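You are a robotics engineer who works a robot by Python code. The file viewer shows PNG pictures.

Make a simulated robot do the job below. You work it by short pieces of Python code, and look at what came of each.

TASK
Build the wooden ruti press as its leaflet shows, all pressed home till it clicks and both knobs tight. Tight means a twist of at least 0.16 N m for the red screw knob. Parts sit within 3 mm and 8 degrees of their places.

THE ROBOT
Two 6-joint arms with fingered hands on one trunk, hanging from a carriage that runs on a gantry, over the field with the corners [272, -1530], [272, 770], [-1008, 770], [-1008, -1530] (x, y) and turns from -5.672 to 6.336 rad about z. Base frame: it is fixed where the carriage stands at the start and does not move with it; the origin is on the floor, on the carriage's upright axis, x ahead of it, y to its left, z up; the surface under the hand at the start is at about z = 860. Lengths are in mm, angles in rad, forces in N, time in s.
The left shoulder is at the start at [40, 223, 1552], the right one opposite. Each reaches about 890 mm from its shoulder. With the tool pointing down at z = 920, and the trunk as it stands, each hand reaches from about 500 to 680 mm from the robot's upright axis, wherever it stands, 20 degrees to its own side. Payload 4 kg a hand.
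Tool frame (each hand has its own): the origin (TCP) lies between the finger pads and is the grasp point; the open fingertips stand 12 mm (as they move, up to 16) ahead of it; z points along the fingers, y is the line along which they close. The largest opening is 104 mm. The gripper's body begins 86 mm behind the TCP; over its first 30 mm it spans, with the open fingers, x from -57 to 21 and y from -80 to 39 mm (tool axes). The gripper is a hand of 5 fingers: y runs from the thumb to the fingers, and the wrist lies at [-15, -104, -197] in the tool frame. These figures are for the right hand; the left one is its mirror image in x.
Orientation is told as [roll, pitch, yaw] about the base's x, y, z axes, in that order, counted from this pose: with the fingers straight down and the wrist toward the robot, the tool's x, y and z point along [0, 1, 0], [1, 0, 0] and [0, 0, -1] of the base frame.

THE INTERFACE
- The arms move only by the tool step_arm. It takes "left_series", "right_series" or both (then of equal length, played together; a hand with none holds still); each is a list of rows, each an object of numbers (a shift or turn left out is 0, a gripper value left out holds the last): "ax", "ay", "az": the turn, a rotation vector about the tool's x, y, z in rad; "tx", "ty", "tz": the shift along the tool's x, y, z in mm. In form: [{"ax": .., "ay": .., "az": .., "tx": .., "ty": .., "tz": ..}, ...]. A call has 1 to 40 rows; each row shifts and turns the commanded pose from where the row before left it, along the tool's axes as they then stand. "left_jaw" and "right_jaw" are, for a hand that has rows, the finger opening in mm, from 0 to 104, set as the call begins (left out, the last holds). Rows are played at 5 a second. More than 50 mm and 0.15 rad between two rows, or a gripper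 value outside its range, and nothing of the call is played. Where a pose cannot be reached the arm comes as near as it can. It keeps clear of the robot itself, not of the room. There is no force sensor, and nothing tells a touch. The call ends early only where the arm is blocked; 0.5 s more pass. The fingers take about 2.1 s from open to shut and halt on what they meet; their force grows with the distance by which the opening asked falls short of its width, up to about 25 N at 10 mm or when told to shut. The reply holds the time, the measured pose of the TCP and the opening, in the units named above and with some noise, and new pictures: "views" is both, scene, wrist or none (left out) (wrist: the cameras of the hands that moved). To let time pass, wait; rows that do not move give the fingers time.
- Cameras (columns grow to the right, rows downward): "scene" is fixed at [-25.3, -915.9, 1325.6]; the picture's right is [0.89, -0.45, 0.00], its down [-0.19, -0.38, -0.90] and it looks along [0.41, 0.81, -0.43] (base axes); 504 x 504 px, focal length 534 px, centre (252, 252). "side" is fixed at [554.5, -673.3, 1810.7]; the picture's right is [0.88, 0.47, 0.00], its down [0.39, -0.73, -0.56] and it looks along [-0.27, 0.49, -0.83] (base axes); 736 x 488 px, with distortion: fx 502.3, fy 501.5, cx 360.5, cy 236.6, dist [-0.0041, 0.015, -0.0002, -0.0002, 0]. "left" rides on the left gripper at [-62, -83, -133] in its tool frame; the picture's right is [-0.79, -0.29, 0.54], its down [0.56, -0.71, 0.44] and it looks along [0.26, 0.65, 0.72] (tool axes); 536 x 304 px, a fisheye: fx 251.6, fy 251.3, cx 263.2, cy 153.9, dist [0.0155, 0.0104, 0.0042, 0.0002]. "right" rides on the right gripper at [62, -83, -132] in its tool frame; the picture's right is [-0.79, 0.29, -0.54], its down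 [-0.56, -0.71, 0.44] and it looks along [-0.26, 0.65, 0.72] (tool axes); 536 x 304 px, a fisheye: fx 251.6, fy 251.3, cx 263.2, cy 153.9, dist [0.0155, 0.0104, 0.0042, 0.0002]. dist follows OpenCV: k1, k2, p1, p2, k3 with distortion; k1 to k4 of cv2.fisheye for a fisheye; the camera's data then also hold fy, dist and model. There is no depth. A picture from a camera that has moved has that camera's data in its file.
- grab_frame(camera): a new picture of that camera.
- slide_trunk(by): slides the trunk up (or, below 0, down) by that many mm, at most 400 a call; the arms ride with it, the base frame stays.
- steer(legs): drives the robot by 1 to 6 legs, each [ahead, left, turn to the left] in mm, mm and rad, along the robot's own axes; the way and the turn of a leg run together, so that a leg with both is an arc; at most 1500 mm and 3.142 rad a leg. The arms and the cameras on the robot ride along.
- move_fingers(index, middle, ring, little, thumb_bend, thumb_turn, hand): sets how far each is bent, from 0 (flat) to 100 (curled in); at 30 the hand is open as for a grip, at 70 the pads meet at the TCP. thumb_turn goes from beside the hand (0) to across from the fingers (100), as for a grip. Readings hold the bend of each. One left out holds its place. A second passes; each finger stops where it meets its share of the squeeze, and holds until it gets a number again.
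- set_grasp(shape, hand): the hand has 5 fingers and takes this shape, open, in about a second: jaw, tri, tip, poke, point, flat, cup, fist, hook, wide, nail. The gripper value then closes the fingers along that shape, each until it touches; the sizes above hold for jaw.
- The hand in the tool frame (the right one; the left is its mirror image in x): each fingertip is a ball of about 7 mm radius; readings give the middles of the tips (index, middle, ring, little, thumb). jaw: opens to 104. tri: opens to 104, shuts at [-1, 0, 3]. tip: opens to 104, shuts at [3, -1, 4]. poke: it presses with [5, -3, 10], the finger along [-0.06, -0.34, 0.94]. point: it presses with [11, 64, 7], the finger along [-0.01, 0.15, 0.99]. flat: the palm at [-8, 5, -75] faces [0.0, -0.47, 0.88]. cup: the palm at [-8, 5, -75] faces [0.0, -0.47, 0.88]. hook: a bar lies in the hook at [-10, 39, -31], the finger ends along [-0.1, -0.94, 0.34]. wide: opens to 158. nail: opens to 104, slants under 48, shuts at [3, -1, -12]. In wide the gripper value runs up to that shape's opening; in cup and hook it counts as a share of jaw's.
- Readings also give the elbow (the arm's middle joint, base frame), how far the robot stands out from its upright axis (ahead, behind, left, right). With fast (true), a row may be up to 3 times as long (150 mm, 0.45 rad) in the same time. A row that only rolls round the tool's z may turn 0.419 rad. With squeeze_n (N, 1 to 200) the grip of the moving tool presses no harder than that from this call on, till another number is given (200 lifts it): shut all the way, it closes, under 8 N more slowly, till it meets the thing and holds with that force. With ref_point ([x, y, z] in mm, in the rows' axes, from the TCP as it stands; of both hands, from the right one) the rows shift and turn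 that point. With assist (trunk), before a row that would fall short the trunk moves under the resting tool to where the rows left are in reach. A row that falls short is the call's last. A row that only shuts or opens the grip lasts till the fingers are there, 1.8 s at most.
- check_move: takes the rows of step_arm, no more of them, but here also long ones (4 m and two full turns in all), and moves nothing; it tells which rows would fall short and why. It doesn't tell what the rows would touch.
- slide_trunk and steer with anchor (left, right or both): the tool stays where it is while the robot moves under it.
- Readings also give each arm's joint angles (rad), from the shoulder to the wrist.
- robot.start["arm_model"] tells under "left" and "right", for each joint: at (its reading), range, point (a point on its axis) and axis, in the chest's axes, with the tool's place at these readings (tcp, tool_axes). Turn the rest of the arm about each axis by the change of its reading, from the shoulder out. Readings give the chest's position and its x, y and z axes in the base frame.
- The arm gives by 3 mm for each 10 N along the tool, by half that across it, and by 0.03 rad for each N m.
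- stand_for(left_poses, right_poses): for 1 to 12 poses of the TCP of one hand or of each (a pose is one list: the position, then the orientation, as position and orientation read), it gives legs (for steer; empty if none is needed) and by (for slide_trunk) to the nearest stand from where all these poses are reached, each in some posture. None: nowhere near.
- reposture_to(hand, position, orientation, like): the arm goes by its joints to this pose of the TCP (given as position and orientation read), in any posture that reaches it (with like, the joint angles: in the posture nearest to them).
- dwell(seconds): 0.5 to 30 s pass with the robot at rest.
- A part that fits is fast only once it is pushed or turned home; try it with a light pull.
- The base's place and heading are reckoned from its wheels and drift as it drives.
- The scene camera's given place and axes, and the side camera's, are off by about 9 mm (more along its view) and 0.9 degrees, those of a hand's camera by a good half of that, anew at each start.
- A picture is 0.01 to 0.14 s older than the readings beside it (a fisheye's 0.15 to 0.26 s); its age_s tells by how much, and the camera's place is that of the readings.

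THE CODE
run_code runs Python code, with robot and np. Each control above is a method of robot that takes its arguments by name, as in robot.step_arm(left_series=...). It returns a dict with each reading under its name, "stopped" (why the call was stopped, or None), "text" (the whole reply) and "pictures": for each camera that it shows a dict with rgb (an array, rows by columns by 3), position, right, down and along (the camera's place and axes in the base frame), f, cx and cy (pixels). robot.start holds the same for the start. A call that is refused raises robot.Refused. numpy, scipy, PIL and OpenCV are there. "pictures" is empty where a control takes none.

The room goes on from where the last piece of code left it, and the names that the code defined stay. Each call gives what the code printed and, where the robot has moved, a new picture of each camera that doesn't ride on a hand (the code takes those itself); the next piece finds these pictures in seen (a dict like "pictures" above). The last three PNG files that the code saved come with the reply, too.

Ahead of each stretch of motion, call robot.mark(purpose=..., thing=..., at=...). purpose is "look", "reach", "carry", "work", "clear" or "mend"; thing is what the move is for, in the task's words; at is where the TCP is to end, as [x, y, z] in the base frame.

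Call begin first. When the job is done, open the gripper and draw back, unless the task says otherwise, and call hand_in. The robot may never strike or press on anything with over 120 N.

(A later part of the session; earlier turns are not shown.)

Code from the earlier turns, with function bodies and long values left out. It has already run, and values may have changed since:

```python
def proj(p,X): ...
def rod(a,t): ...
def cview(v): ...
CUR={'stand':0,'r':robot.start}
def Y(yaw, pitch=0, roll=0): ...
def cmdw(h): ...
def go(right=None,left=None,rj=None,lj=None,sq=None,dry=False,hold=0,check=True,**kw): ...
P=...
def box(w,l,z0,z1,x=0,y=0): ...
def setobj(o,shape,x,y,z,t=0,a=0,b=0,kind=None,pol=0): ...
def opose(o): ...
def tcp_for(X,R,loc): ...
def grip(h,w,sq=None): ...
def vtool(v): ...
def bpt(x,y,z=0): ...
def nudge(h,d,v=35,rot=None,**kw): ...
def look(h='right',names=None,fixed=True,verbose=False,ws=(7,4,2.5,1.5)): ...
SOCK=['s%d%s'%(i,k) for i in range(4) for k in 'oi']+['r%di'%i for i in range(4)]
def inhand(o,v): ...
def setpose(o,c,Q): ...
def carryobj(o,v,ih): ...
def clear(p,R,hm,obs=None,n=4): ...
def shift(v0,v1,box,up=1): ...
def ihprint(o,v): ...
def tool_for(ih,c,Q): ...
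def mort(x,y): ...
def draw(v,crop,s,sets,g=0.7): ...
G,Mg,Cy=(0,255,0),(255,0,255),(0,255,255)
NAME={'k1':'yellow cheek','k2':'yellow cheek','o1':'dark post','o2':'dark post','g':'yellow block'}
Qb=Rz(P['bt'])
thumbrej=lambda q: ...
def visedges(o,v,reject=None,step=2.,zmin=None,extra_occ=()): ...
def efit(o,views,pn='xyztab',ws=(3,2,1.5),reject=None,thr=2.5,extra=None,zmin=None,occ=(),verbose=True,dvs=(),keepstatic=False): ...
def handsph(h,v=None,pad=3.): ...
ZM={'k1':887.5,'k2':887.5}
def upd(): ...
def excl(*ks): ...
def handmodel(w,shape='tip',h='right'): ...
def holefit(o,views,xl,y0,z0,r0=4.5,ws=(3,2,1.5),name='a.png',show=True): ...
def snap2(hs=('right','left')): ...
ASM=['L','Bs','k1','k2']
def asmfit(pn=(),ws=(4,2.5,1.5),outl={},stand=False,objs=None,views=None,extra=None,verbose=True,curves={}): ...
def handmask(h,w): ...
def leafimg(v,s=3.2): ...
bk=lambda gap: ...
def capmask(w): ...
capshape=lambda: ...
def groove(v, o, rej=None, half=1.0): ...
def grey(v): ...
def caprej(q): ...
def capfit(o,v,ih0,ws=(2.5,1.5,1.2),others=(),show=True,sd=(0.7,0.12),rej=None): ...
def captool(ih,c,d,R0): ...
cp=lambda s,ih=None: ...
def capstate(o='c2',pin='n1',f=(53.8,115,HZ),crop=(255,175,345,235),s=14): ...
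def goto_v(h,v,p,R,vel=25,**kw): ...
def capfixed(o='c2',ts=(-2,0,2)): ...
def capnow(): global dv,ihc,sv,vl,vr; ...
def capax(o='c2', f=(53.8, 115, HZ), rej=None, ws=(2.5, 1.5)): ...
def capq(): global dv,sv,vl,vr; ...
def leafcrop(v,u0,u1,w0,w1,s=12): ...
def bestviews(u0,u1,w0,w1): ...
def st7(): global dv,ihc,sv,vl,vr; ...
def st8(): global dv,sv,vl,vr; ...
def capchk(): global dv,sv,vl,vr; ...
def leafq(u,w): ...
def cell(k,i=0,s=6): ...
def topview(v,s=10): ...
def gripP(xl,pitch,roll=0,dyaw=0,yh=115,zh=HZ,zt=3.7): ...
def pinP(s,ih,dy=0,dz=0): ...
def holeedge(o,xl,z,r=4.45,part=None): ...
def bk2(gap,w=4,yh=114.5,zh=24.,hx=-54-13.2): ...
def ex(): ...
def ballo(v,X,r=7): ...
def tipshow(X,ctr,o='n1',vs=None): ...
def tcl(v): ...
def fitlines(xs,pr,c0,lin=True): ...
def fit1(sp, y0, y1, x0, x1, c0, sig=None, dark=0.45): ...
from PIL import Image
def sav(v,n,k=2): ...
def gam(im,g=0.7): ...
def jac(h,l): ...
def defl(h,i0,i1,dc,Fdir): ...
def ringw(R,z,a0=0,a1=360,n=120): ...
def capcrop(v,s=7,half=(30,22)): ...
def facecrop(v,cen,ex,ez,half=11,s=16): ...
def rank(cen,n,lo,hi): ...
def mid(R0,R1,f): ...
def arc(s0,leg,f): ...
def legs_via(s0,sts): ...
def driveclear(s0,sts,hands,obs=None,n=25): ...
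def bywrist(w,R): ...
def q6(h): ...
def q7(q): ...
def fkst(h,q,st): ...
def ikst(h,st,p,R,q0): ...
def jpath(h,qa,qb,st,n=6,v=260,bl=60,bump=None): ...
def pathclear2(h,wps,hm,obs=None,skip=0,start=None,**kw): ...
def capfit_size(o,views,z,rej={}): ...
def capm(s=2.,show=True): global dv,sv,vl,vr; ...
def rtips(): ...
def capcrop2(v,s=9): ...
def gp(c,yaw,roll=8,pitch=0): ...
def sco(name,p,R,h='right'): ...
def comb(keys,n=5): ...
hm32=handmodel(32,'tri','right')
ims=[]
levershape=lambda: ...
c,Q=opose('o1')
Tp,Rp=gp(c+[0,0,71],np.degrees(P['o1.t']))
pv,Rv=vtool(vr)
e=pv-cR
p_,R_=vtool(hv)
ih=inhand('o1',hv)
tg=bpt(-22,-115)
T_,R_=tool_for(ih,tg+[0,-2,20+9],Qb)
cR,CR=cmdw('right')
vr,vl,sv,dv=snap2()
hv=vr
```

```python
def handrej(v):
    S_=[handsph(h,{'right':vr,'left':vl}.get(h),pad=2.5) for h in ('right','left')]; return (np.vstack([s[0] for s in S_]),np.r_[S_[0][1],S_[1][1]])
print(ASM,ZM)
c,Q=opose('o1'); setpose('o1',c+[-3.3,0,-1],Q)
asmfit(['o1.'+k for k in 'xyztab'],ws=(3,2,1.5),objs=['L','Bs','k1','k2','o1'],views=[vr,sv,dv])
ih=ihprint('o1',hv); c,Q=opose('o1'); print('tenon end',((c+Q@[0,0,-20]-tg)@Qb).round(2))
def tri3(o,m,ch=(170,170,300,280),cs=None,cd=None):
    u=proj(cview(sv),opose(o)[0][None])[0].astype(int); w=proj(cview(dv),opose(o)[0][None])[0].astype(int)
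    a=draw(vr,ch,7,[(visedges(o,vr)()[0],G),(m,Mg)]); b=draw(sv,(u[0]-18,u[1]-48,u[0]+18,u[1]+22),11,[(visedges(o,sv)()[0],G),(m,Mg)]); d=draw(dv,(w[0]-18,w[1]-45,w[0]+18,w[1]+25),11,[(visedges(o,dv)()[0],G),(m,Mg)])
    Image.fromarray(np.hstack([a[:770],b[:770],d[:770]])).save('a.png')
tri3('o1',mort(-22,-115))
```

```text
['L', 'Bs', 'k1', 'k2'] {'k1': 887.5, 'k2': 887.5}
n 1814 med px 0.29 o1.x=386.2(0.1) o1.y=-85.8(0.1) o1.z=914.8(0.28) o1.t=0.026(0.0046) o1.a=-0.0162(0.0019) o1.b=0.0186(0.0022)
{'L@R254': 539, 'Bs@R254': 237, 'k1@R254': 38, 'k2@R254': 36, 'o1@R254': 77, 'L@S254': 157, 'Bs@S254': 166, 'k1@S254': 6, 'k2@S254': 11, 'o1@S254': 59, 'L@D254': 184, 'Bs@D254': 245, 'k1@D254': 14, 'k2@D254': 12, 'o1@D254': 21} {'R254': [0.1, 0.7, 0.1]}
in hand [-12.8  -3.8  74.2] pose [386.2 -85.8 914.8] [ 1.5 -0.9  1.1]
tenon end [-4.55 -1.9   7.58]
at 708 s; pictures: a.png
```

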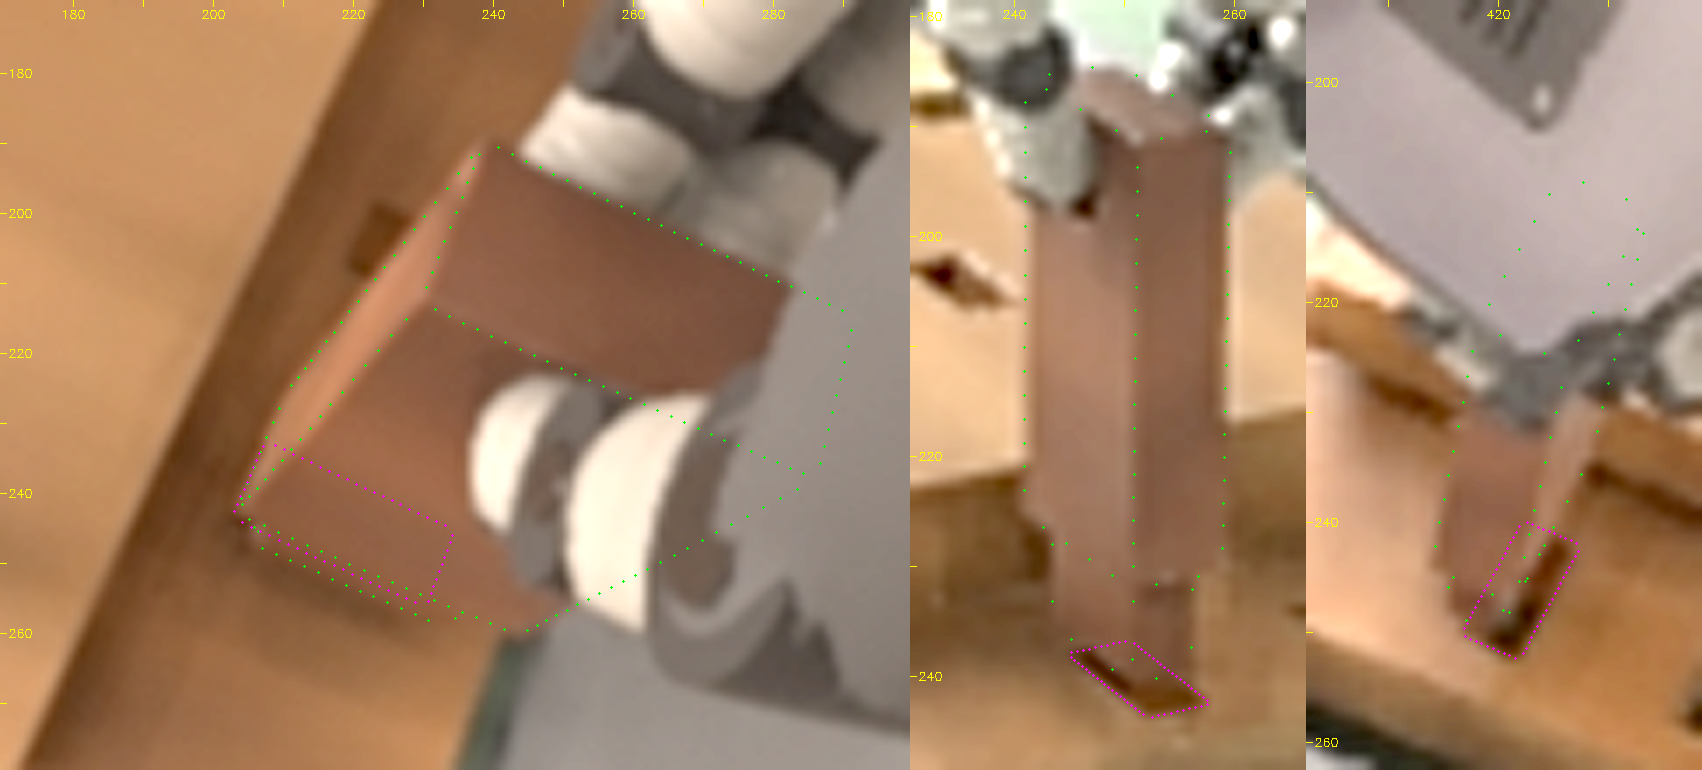

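```python
T_,R_=tool_for(ih,tg+[0,0,20+3.5],Qb)
goto_v('right',hv,T_+[0.3,0,0],R_,vel=12)
def postcheck(o,ih,tg,m,objs,th=20):
    global vr,vl,sv,dv,hv
    vr,vl,sv,dv=snap2(); hv=vr; carryobj(o,hv,ih); asmfit(ws=(3,2,1.5),objs=ASM,verbose=False); carryobj(o,hv,ih); c0,Q0=opose(o); print('err',(vtool(hv)[0]-cmdw('right')[0]).round(1),'rigid end',((c0+Q0@[0,0,-th]-tg)@Qb).round(2))
    e0=np.array([P[o+'.'+k] for k in 'xyztab']); pri=lambda:(np.array([P[o+'.'+k] for k in 'xyztab'])-e0)/[1,1,0.5,0.02,0.02,0.02]
    asmfit([o+'.'+k for k in 'xyztab'],ws=(2,1.5),objs=ASM+[o],views=[vr,sv,dv],extra=pri,verbose=False)
    ih2=ihprint(o,hv); c,Q=opose(o); print('fit end',((c+Q@[0,0,-th]-tg)@Qb).round(2)); tri3(o,m); return ih2
ih=postcheck('o1',ih,tg,mort(-22,-115),ASM)
```

```text
r t=708.7 pos [394.8 -83.2 985.6] err [ 1.3  1.7 -1.8] roterr [ 0.17  0.06 -0.07] w 11.3 chest 1580
err [-0.5  1.2 -1.2] rigid end [-0.63 -0.44  3.75]
in hand [-13.   -3.6  74.4] pose [390.  -84.8 910.7] [ 1.2 -0.3  0.4]
fit end [-0.48 -0.63  3.47]
at 709 s; pictures: scene, side, a.png
```

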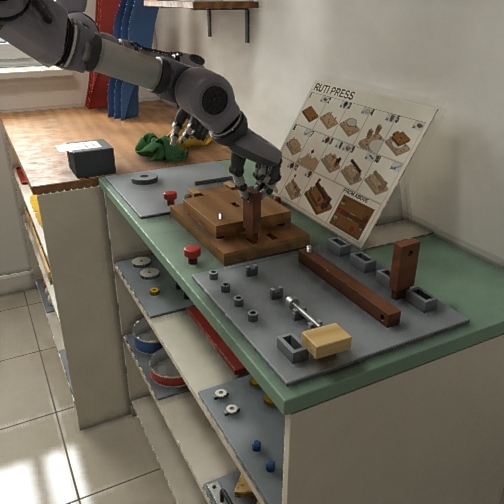

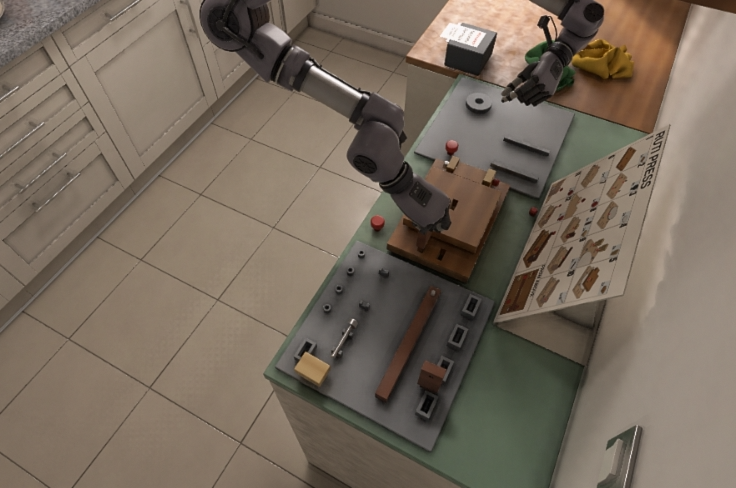

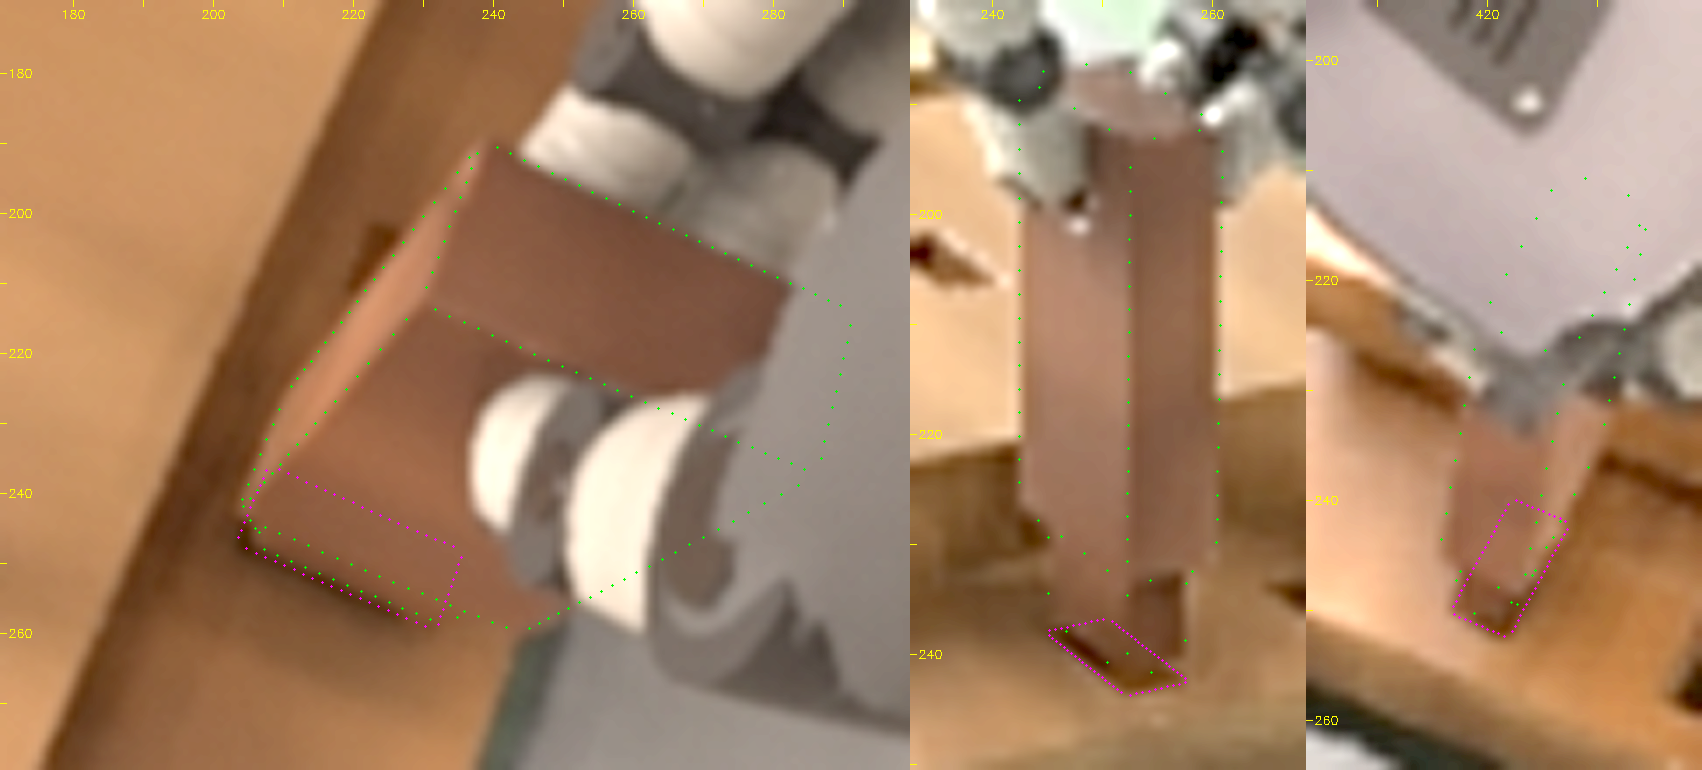

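```python
def pushdown2(o,tgt,ih,lat=(0,0),first=9.,over=12,m=None,sq=25):
    global vr,vl,sv,dv,hv
    cc,CC=cmdw('right'); c,Q=opose(o); dz=tgt[2]-c[2]; e0=vtool(hv)[0]-cc; cc=cc+[lat[0],lat[1],0]; h0=hv
    go(right=[(cc+[0,0,-0.7],CC,6,0.5),(cc+[0,0,-first],CC,12)])
    vr,vl,sv,dv=snap2(); hv=vr; asmfit(ws=(3,2,1.5),verbose=False); e=vtool(hv)[0]-cmdw('right')[0]-e0; sh=shift(h0,hv,(222,185,245,222)); print('lag',e.round(1),'in-hand shift',sh)
    ok=e[2]<2.0 and np.abs(sh[:2]).max()<1.6
    if ok:
        robot.mark(purpose='work',thing=NAME[o],at=[float(x) for x in cc+[0,0,dz]])
        go(right=[(cc+[0,0,dz],CC,22,2),(cc+[-1,0,dz-over],CC,16)],sq=sq)
        vr,vl,sv,dv=snap2(); hv=vr; asmfit(ws=(3,2,1.5),verbose=False)
    carryobj(o,hv,ih); print('rigid estimate',(opose(o)[0]-tgt).round(1),'err',(vtool(hv)[0]-cmdw('right')[0]).round(1))
    if ok: setpose(o,tgt,Qb)
    tri3(o,m); return ok
ok=pushdown2('o1',tg,ih,lat=(0.4,0.8),m=mort(-22,-115))
```

```text
r t=710.2 pos [395.4 -84.4 977.5] err [ 1.5 -0.3 -0.9] roterr [ 0.05  0.06 -0.08] w 11.3 chest 1580
lag [0.1 0.4 0.5] in-hand shift [0.05 0.06 0.96 1.  ]
r t=712.2 pos [396.7 -84.1 955.9] err [ 3.8 -0.   4. ] roterr [ 0.05 -0.4   0.1 ] w 9.0 chest 1580
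rigid estimate [ 2.8  0.  -7.5] err [2.5 0.9 3.4]
at 712 s; pictures: scene, side, a.png
```

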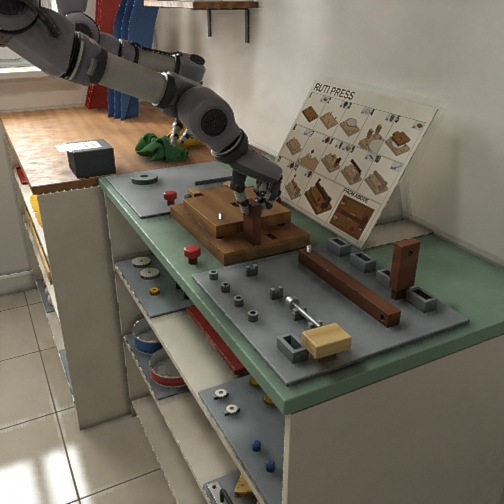

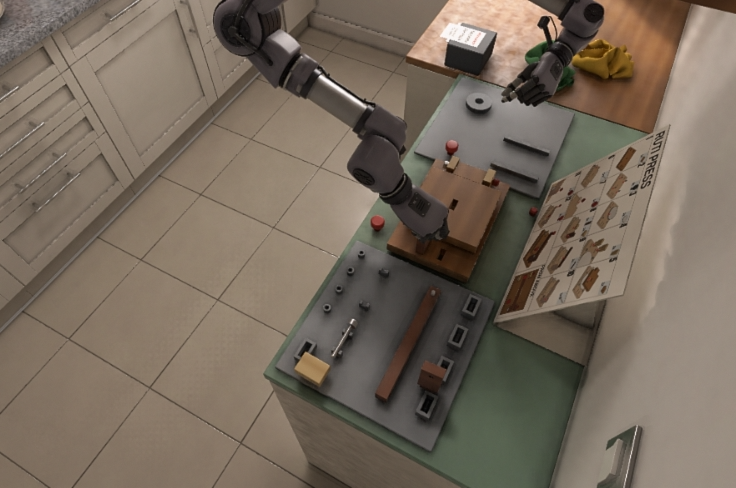

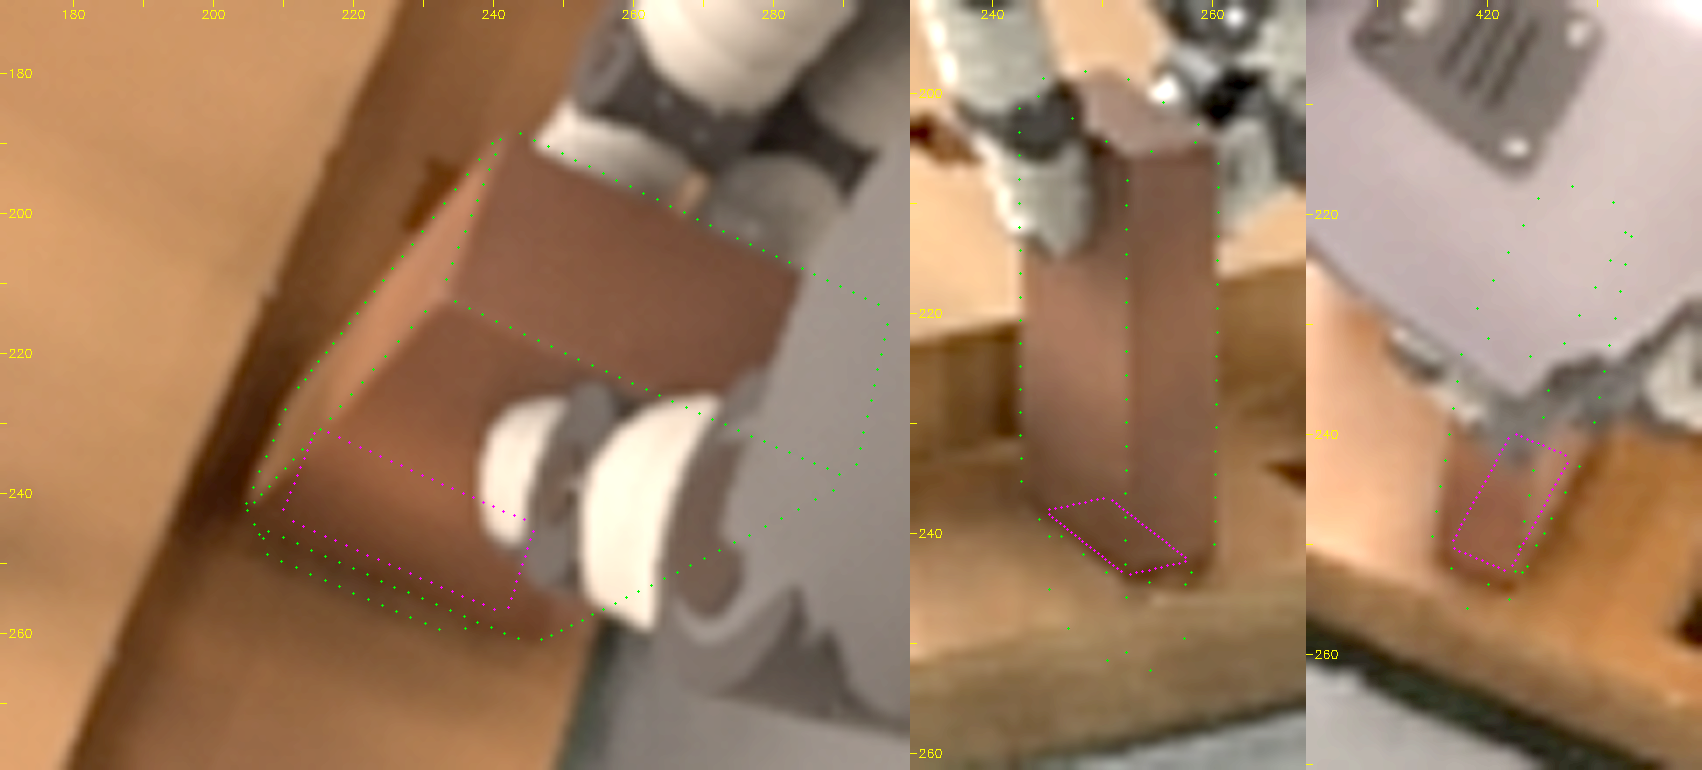

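```python
def seatfit(o,tgt,pn='xyzab'):
    setpose(o,tgt,Qb); ZM[o]=tgt[2]+0.4
    asmfit([o+'.'+k for k in pn],ws=(2,1.5),objs=[k for k in ASM if k!=o]+[o],views=[vr,sv,dv],verbose=False); d=(opose(o)[0]-tgt)@Qb; print(o,'off seat',d.round(2),'lean',np.degrees([P[o+'.a'],P[o+'.b']]).round(2),'err',(vtool(vr)[0]-cmdw('right')[0]).round(1)); return d
seatfit('o1',tg); prev=(vr,vl,sv,dv)
nudge('right',[1.2,0,4.6+3.8],16,hold=1)
vr,vl,sv,dv=snap2(); hv=vr; seatfit('o1',tg); print('post in scene',shift(prev[2],sv,(244,218,264,240)),'base',shift(prev[2],sv,(215,245,300,268)),shift(prev[3],dv,(385,255,480,285))); tri3('o1',mort(-22,-115))
```

```text
o1 off seat [-0.06  0.03  0.08] lean [0.27 0.17] err [2.5 0.9 3.4]
r t=713.1 pos [394.4 -82.6 957.9] err [ 0.3  1.5 -2.4] roterr [-0.01 -0.28  0.04] w 8.9 chest 1580
o1 off seat [ 0.26  0.1  -0.15] lean [ 0.34 -0.29] err [ 0.7  1.  -3.9]
post in scene [0.05 0.05 0.97 0.82] base [ 0.02  0.03  1.02 -1.49] [ 0.04  0.04  1.01 -0.32]
at 713 s; pictures: scene, side, a.png
```

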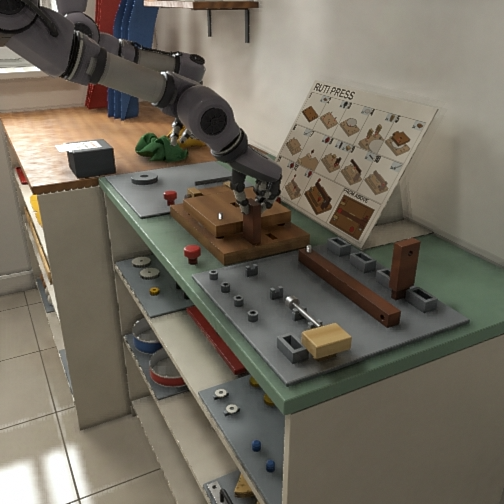

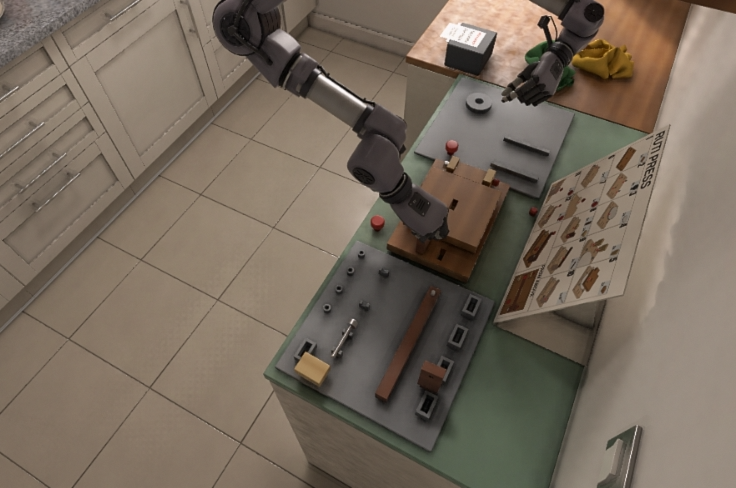

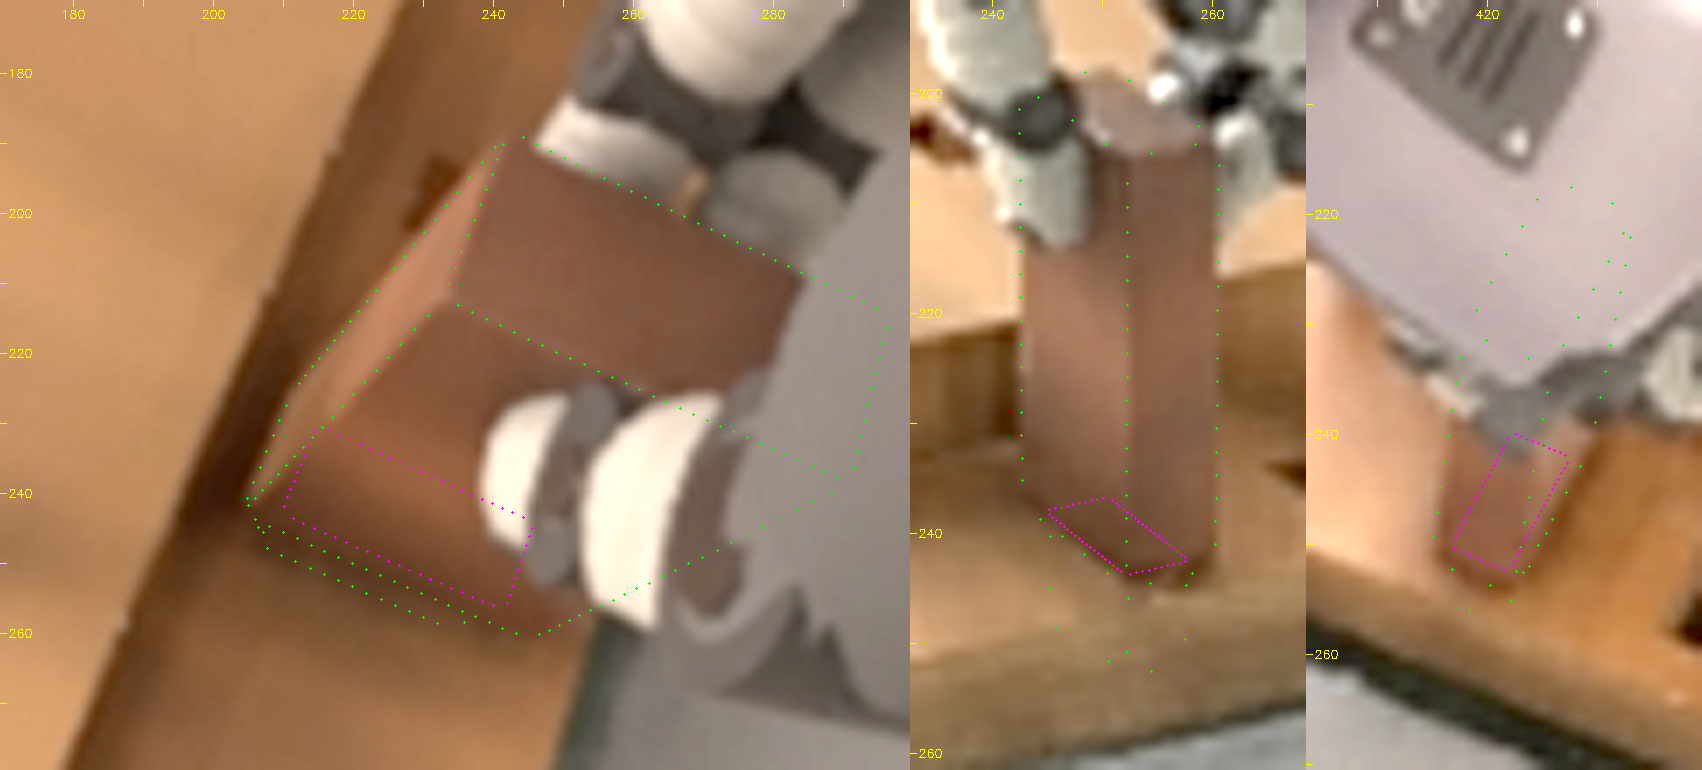

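```python
nudge('right',[0,0,2.2],8,hold=1)
vr,vl,sv,dv=snap2(); hv=vr; seatfit('o1',tg); print('post in scene',shift(prev[2],sv,(244,218,264,240)),'base',shift(prev[2],sv,(215,245,300,268)),shift(prev[3],dv,(385,255,480,285)))
```

```text
r t=713.9 pos [394.  -83.4 956.6] err [-0.1  0.7 -5.9] roterr [-0.01 -0.11  0.04] w 8.8 chest 1580
o1 off seat [-1.65  0.72  1.29] lean [0.51 0.02] err [ 0.5  1.  -5.6]
post in scene [0.05 0.06 0.96 0.42] base [-0.07  0.04  1.02 -1.22] [-0.17 -0.11  1.02 -1.26]
at 714 s; pictures: scene, side
```

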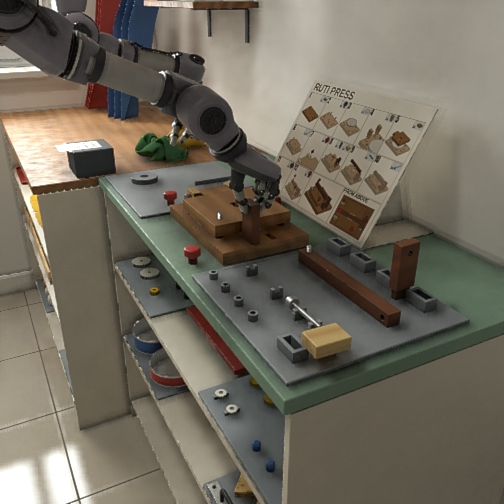

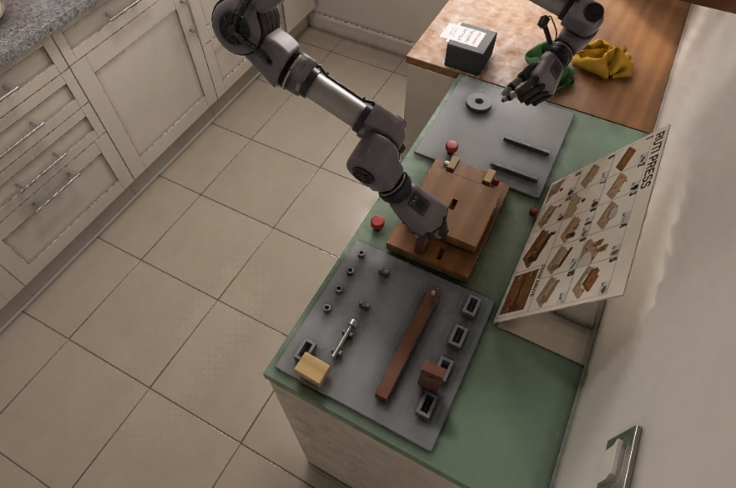

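```python
setpose('o1',tg,Qb); ZM['o1']=887.6; ASM=['L','Bs','k1','k2','o1']; upd()
cR,CR=cmdw('right'); robot.mark(purpose='clear',thing='dark post',at=[float(x) for x in cR+[0,0,35]])
go(right=[(cR+[0,0,-3.5],CR,12)],rj=33,sq=200,hold=2)
c,Q=opose('o2'); Tp,Rp=gp(c+[0,0,71],np.degrees(P['o2.t']))
wr=[(cR+[1,0,34],CR,100,12),(Tp+[-12,25,40],mid(CR,Rp,0.95),220,20),(Tp+[0,0,21],Rp,60)]
pc_=pathclear2('right',wr,hm32,skip=10); print(pc_)
robot.mark(purpose='reach',thing='dark post',at=[float(x) for x in Tp])
go(right=wr)
hv,sv,dv=look('right',SOCK); efit('o2',[hv],pn='xy',reject={hv:thumbrej},ws=(2,1.5),extra=lambda:np.r_[(P['o2.x']-c[0])/0.7,(P['o2.y']-c[1])/0.7])
Image.fromarray(draw(hv,(150,160,320,304),7,[(visedges('o2',hv)()[0],G)])).save('a.png')
```

```text
r t=715.2 pos [395.4 -82.4 958.4] err [ 1.3  1.7 -0.6] roterr [-0.    0.23  0.04] w 32.2 chest 1580
{'o2': (9.9, 75), 'o1': (17.2, 10), 'lid': (68.8, 10), 'stud2': (72.5, 10), 'lever': (81.2, 27)}
r t=719.4 pos [ 525.8 -357.1  984.5] err [-0.2  0.3  0.5] roterr [0.06 0.04 0.08] w 34.2 chest 1580
R260 edges 40 tool [ 524.3 -355.1  985.3] err [-1.1  1.9  1.3] rot [0.11 0.09 0.09] DV [-1.2  0.6  0.5]
n 103 med px 0.28 o2.x=525.8(0.066) o2.y=-356.2(0.067)
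{'R260': 99} {}
at 719 s; pictures: scene, side, a.png
```

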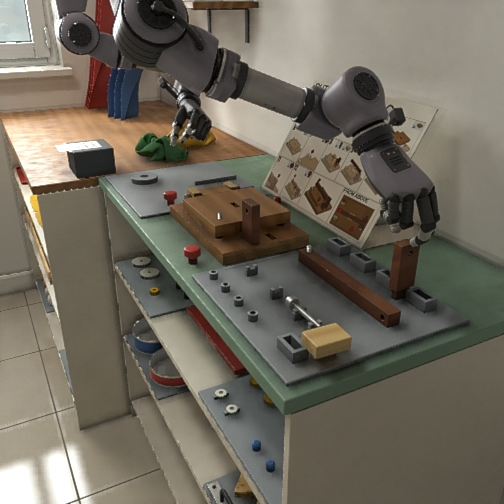

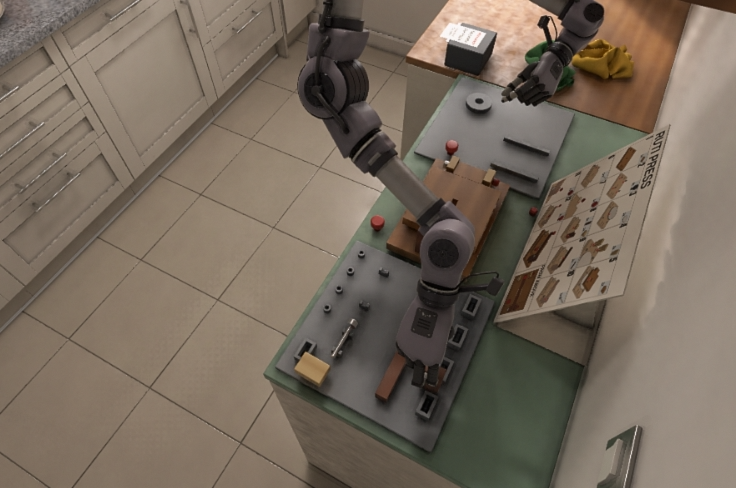

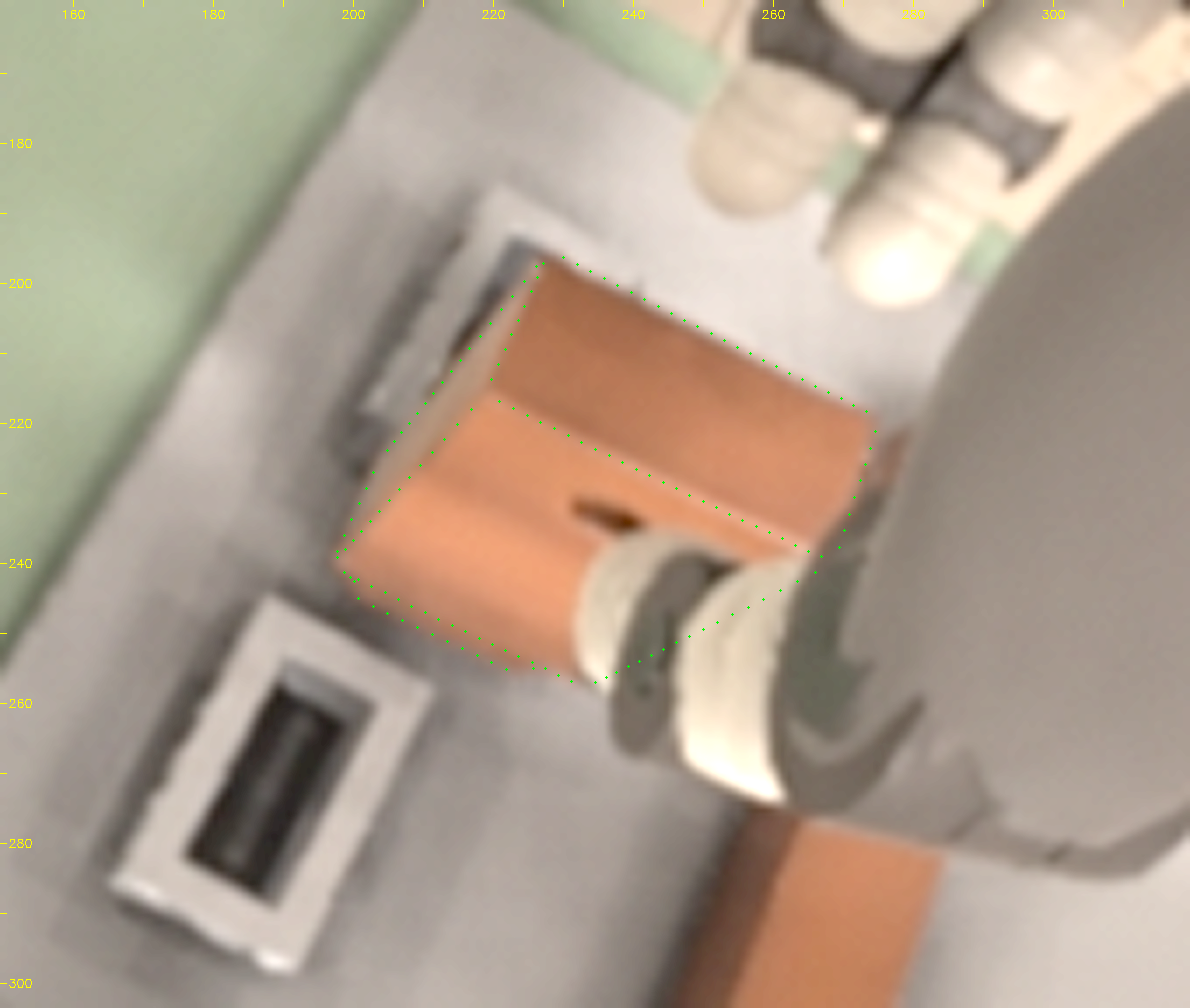

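```python
c,Q=opose('o2'); Rp=Y(np.degrees(P['o2.t']),0,8); Tp=tcp_for(c+[0,0,72],Rp,[-1,-2.3,4])
goto_v('right',hv,Tp,Rp,vel=40)
hv,sv,dv=look('right',SOCK,fixed=False); p_,R_=vtool(hv); g_=(c+[0,0,72]-p_)@R_; print('grip point in tool',g_.round(1))
if abs(g_[1]+2.3)<2.2 and abs(g_[0]+1)<3:
    grip('right',0,15); print(CUR['r']['right_fingertips']); ih=inhand('o2',hv); ih=(np.array([ih[0][0],-3.7,ih[0][2]]),ih[1])
    tg=bpt(22,-115); T_,R_=tool_for(ih,tg+[0,-1,20+7],Qb); cR,CR=cmdw('right')
    robot.mark(purpose='carry',thing='dark post',at=[float(x) for x in T_-[0,0,27]])
    wr=[(cR+[0,0,48],CR,90,14),(T_+[8,-50,22],mid(CR,R_,0.95),190,25),(T_+[0.3,-1,0.8],R_,60)]; print(pathclear2('right',wr,handmodel(16,'tri','right'),excl('o2')))
    go(right=wr)
    ih=postcheck('o2',ih,tg,mort(22,-115),ASM)
```

```text
r t=720.5 pos [ 528.2 -359.1  961.9] err [ 0.7  1.3 -0.8] roterr [0.16 0.13 0.21] w 34.2 chest 1580
R261 edges 38 tool [ 527.2 -358.7  963. ] err [-0.2  1.6  0.3] rot [0.14 0.12 0.16] DV [-0.1  0.2  0.2]
grip point in tool [-1.6 -2.5  2.9]
r t=721.8 pos [ 527.9 -359.   962. ] err [ 0.5  1.3 -0.7] roterr [0.05 0.13 0.21] w 13.7 chest 1580
[[7.3, 14.3, 4.4], [-9.4, 13.2, 4.8], [-26.3, -7.3, -55.9], [-42.4, -9.2, -64.0], [0.6, -16.5, 3.5]]
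{'o1': (22.4, 79), 'socks': (62.8, 0), 'lid': (64.0, 79), 'lever': (75.1, 0), 'mat': (82.7, 0)}
r t=726.5 pos [440.3 -84.4 992.5] err [2.  0.  2.4] roterr [ 0.1  -0.26 -0.02] w 13.8 chest 1580
err [ 1.8  1.6 -0.3] rigid end [ 2.12 -0.42  7.53]
in hand [-11.   -3.9  73.3] pose [436.2 -83.6 915.7] [-1.8  0.3  0. ]
fit end [1.84 0.19 8.51]
at 726 s; pictures: scene, side, a.png
```

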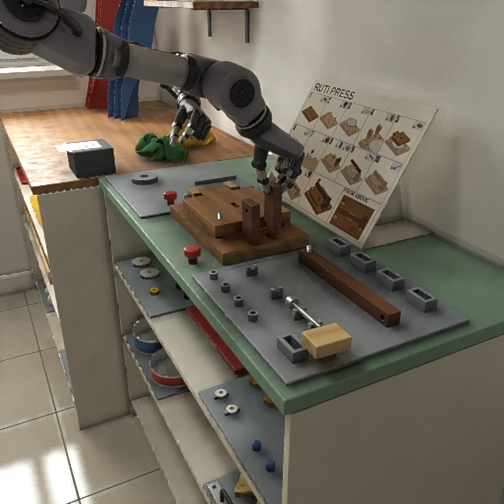

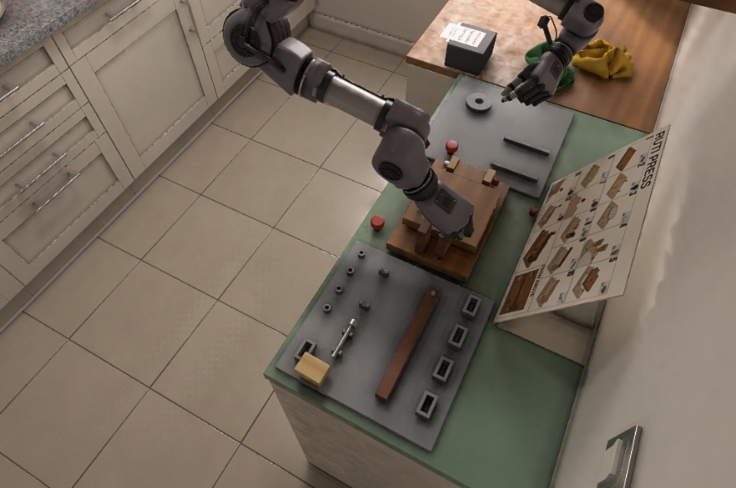

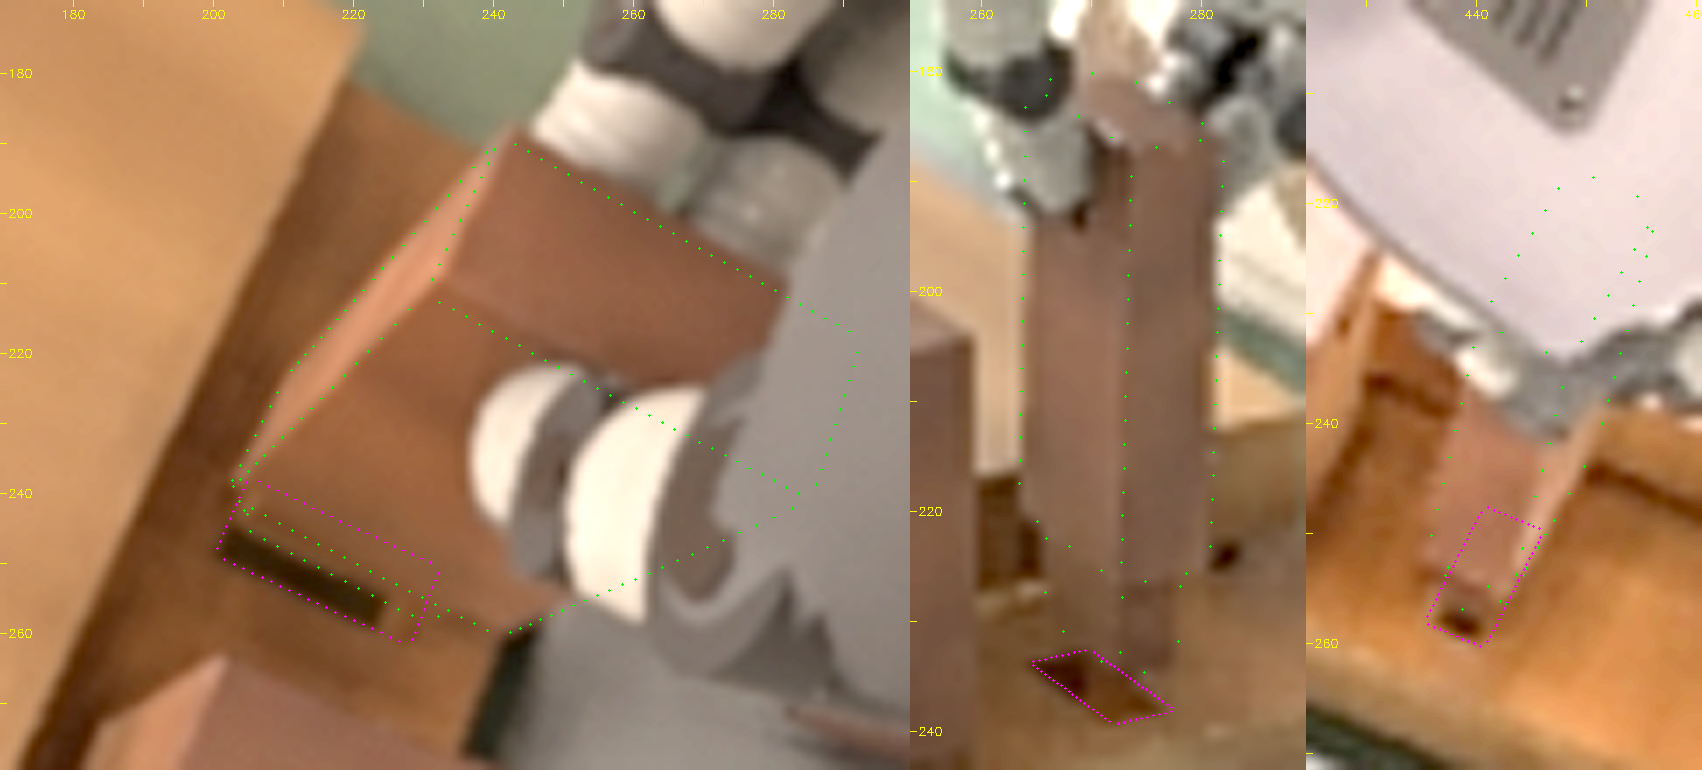

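```python
c,Q=opose('o2'); setpose('o2',c+[0.3,-0.6,0],rod([0,0,1],np.radians(1))@Q)
asmfit(['o2.'+k for k in 'xyztab'],ws=(3.5,2.5,2,1.5),objs=ASM+['o2'],views=[vr,sv,dv])
ih=ihprint('o2',hv); c,Q=opose('o2'); print('tenon end',((c+Q@[0,0,-20]-tg)@Qb).round(2)); tri3('o2',mort(22,-115))
print(shift('D237',dv,(395,255,480,285)),shift('S237',sv,(215,250,300,268)))
```

```text
n 1526 med px 0.33 o2.x=436.2(0.11) o2.y=-83.5(0.11) o2.z=916.4(0.29) o2.t=-0.0451(0.0049) o2.a=0.00968(0.0022) o2.b=0.00792(0.0029)
{'L@R262': 370, 'Bs@R262': 82, 'k1@R262': 41, 'o1@R262': 63, 'o2@R262': 78, 'L@S262': 145, 'Bs@S262': 168, 'k1@S262': 8, 'k2@S262': 11, 'o1@S262': 51, 'o2@S262': 59, 'L@D262': 153, 'Bs@D262': 211, 'k1@D262': 14, 'k2@D262': 12, 'o1@D262': 29, 'o2@D262': 19} {'R262': [2.3, 0.5, -1.5]}
in hand [-10.8  -3.9  72.6] pose [436.2 -83.5 916.4] [-2.6  0.6  0.5]
tenon end [1.69 0.42 9.21]
[ 0.05 -0.08  0.89  3.91] [-0.09 -0.03  0.77  7.38]
at 726 s; pictures: a.png
```

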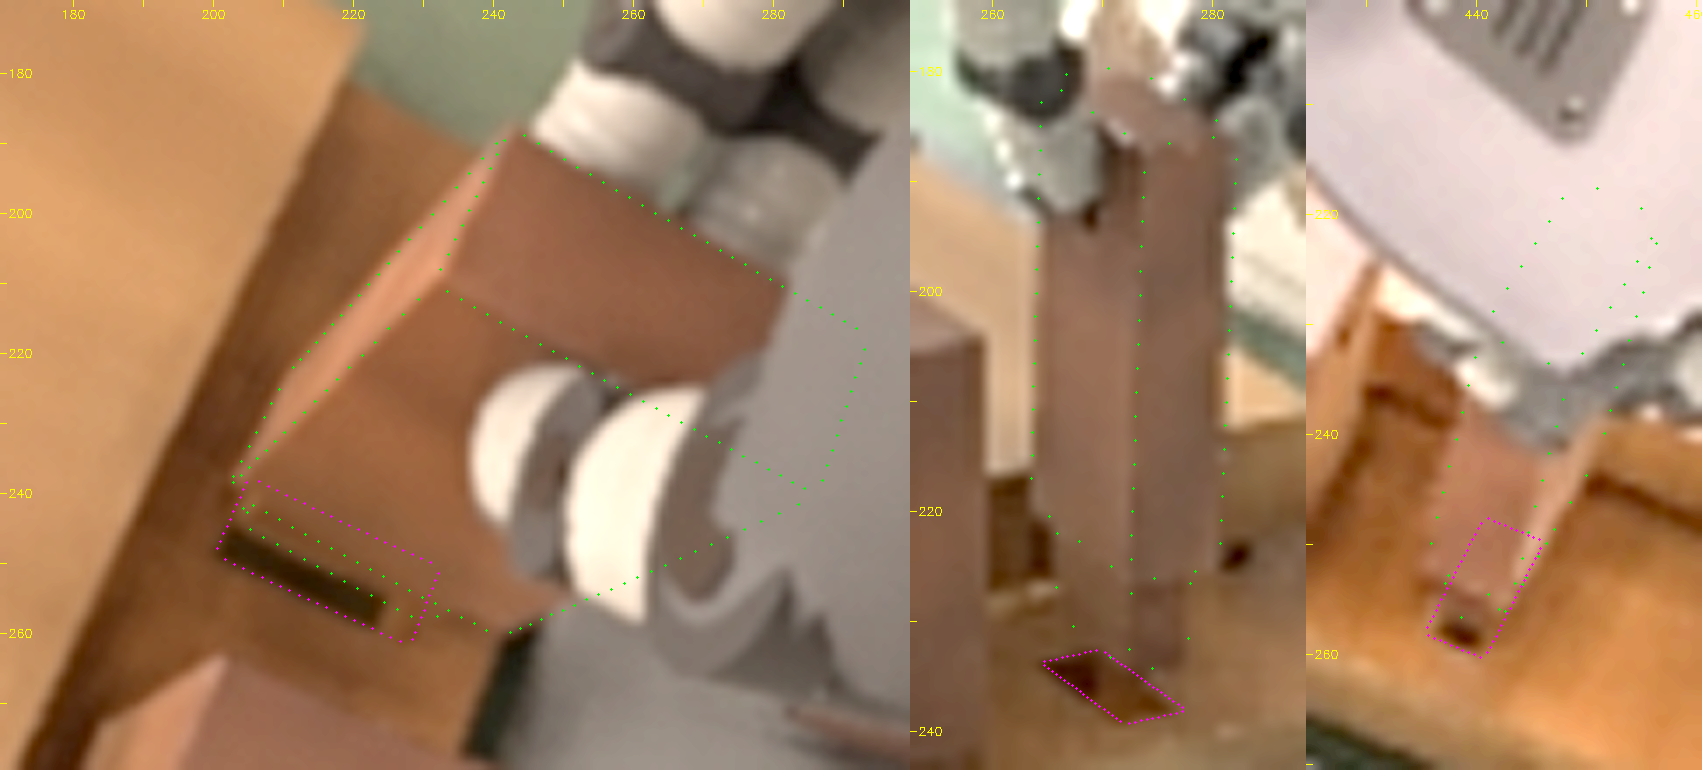

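```python
T_,R_=tool_for(ih,tg+[0,0,20+3.9],rod([0,0,1],np.radians(-0.3))@Qb)
goto_v('right',hv,T_+[-0.4,0,0],R_,vel=10)
ih=postcheck('o2',ih,tg,mort(22,-115),ASM)
```

```text
r t=727.7 pos [436.3 -81.4 984.9] err [0.8 2.4 0.1] roterr [ 0.   -0.13 -0.21] w 13.8 chest 1580
err [ 2.6  1.3 -0.7] rigid end [ 0.15 -0.42  3.45]
in hand [-10.9  -3.6  72.7] pose [435.  -84.3 910.4] [ 0.8 -0.3 -0.7]
fit end [ 0.85 -0.67  3.12]
at 728 s; pictures: scene, side, a.png
```

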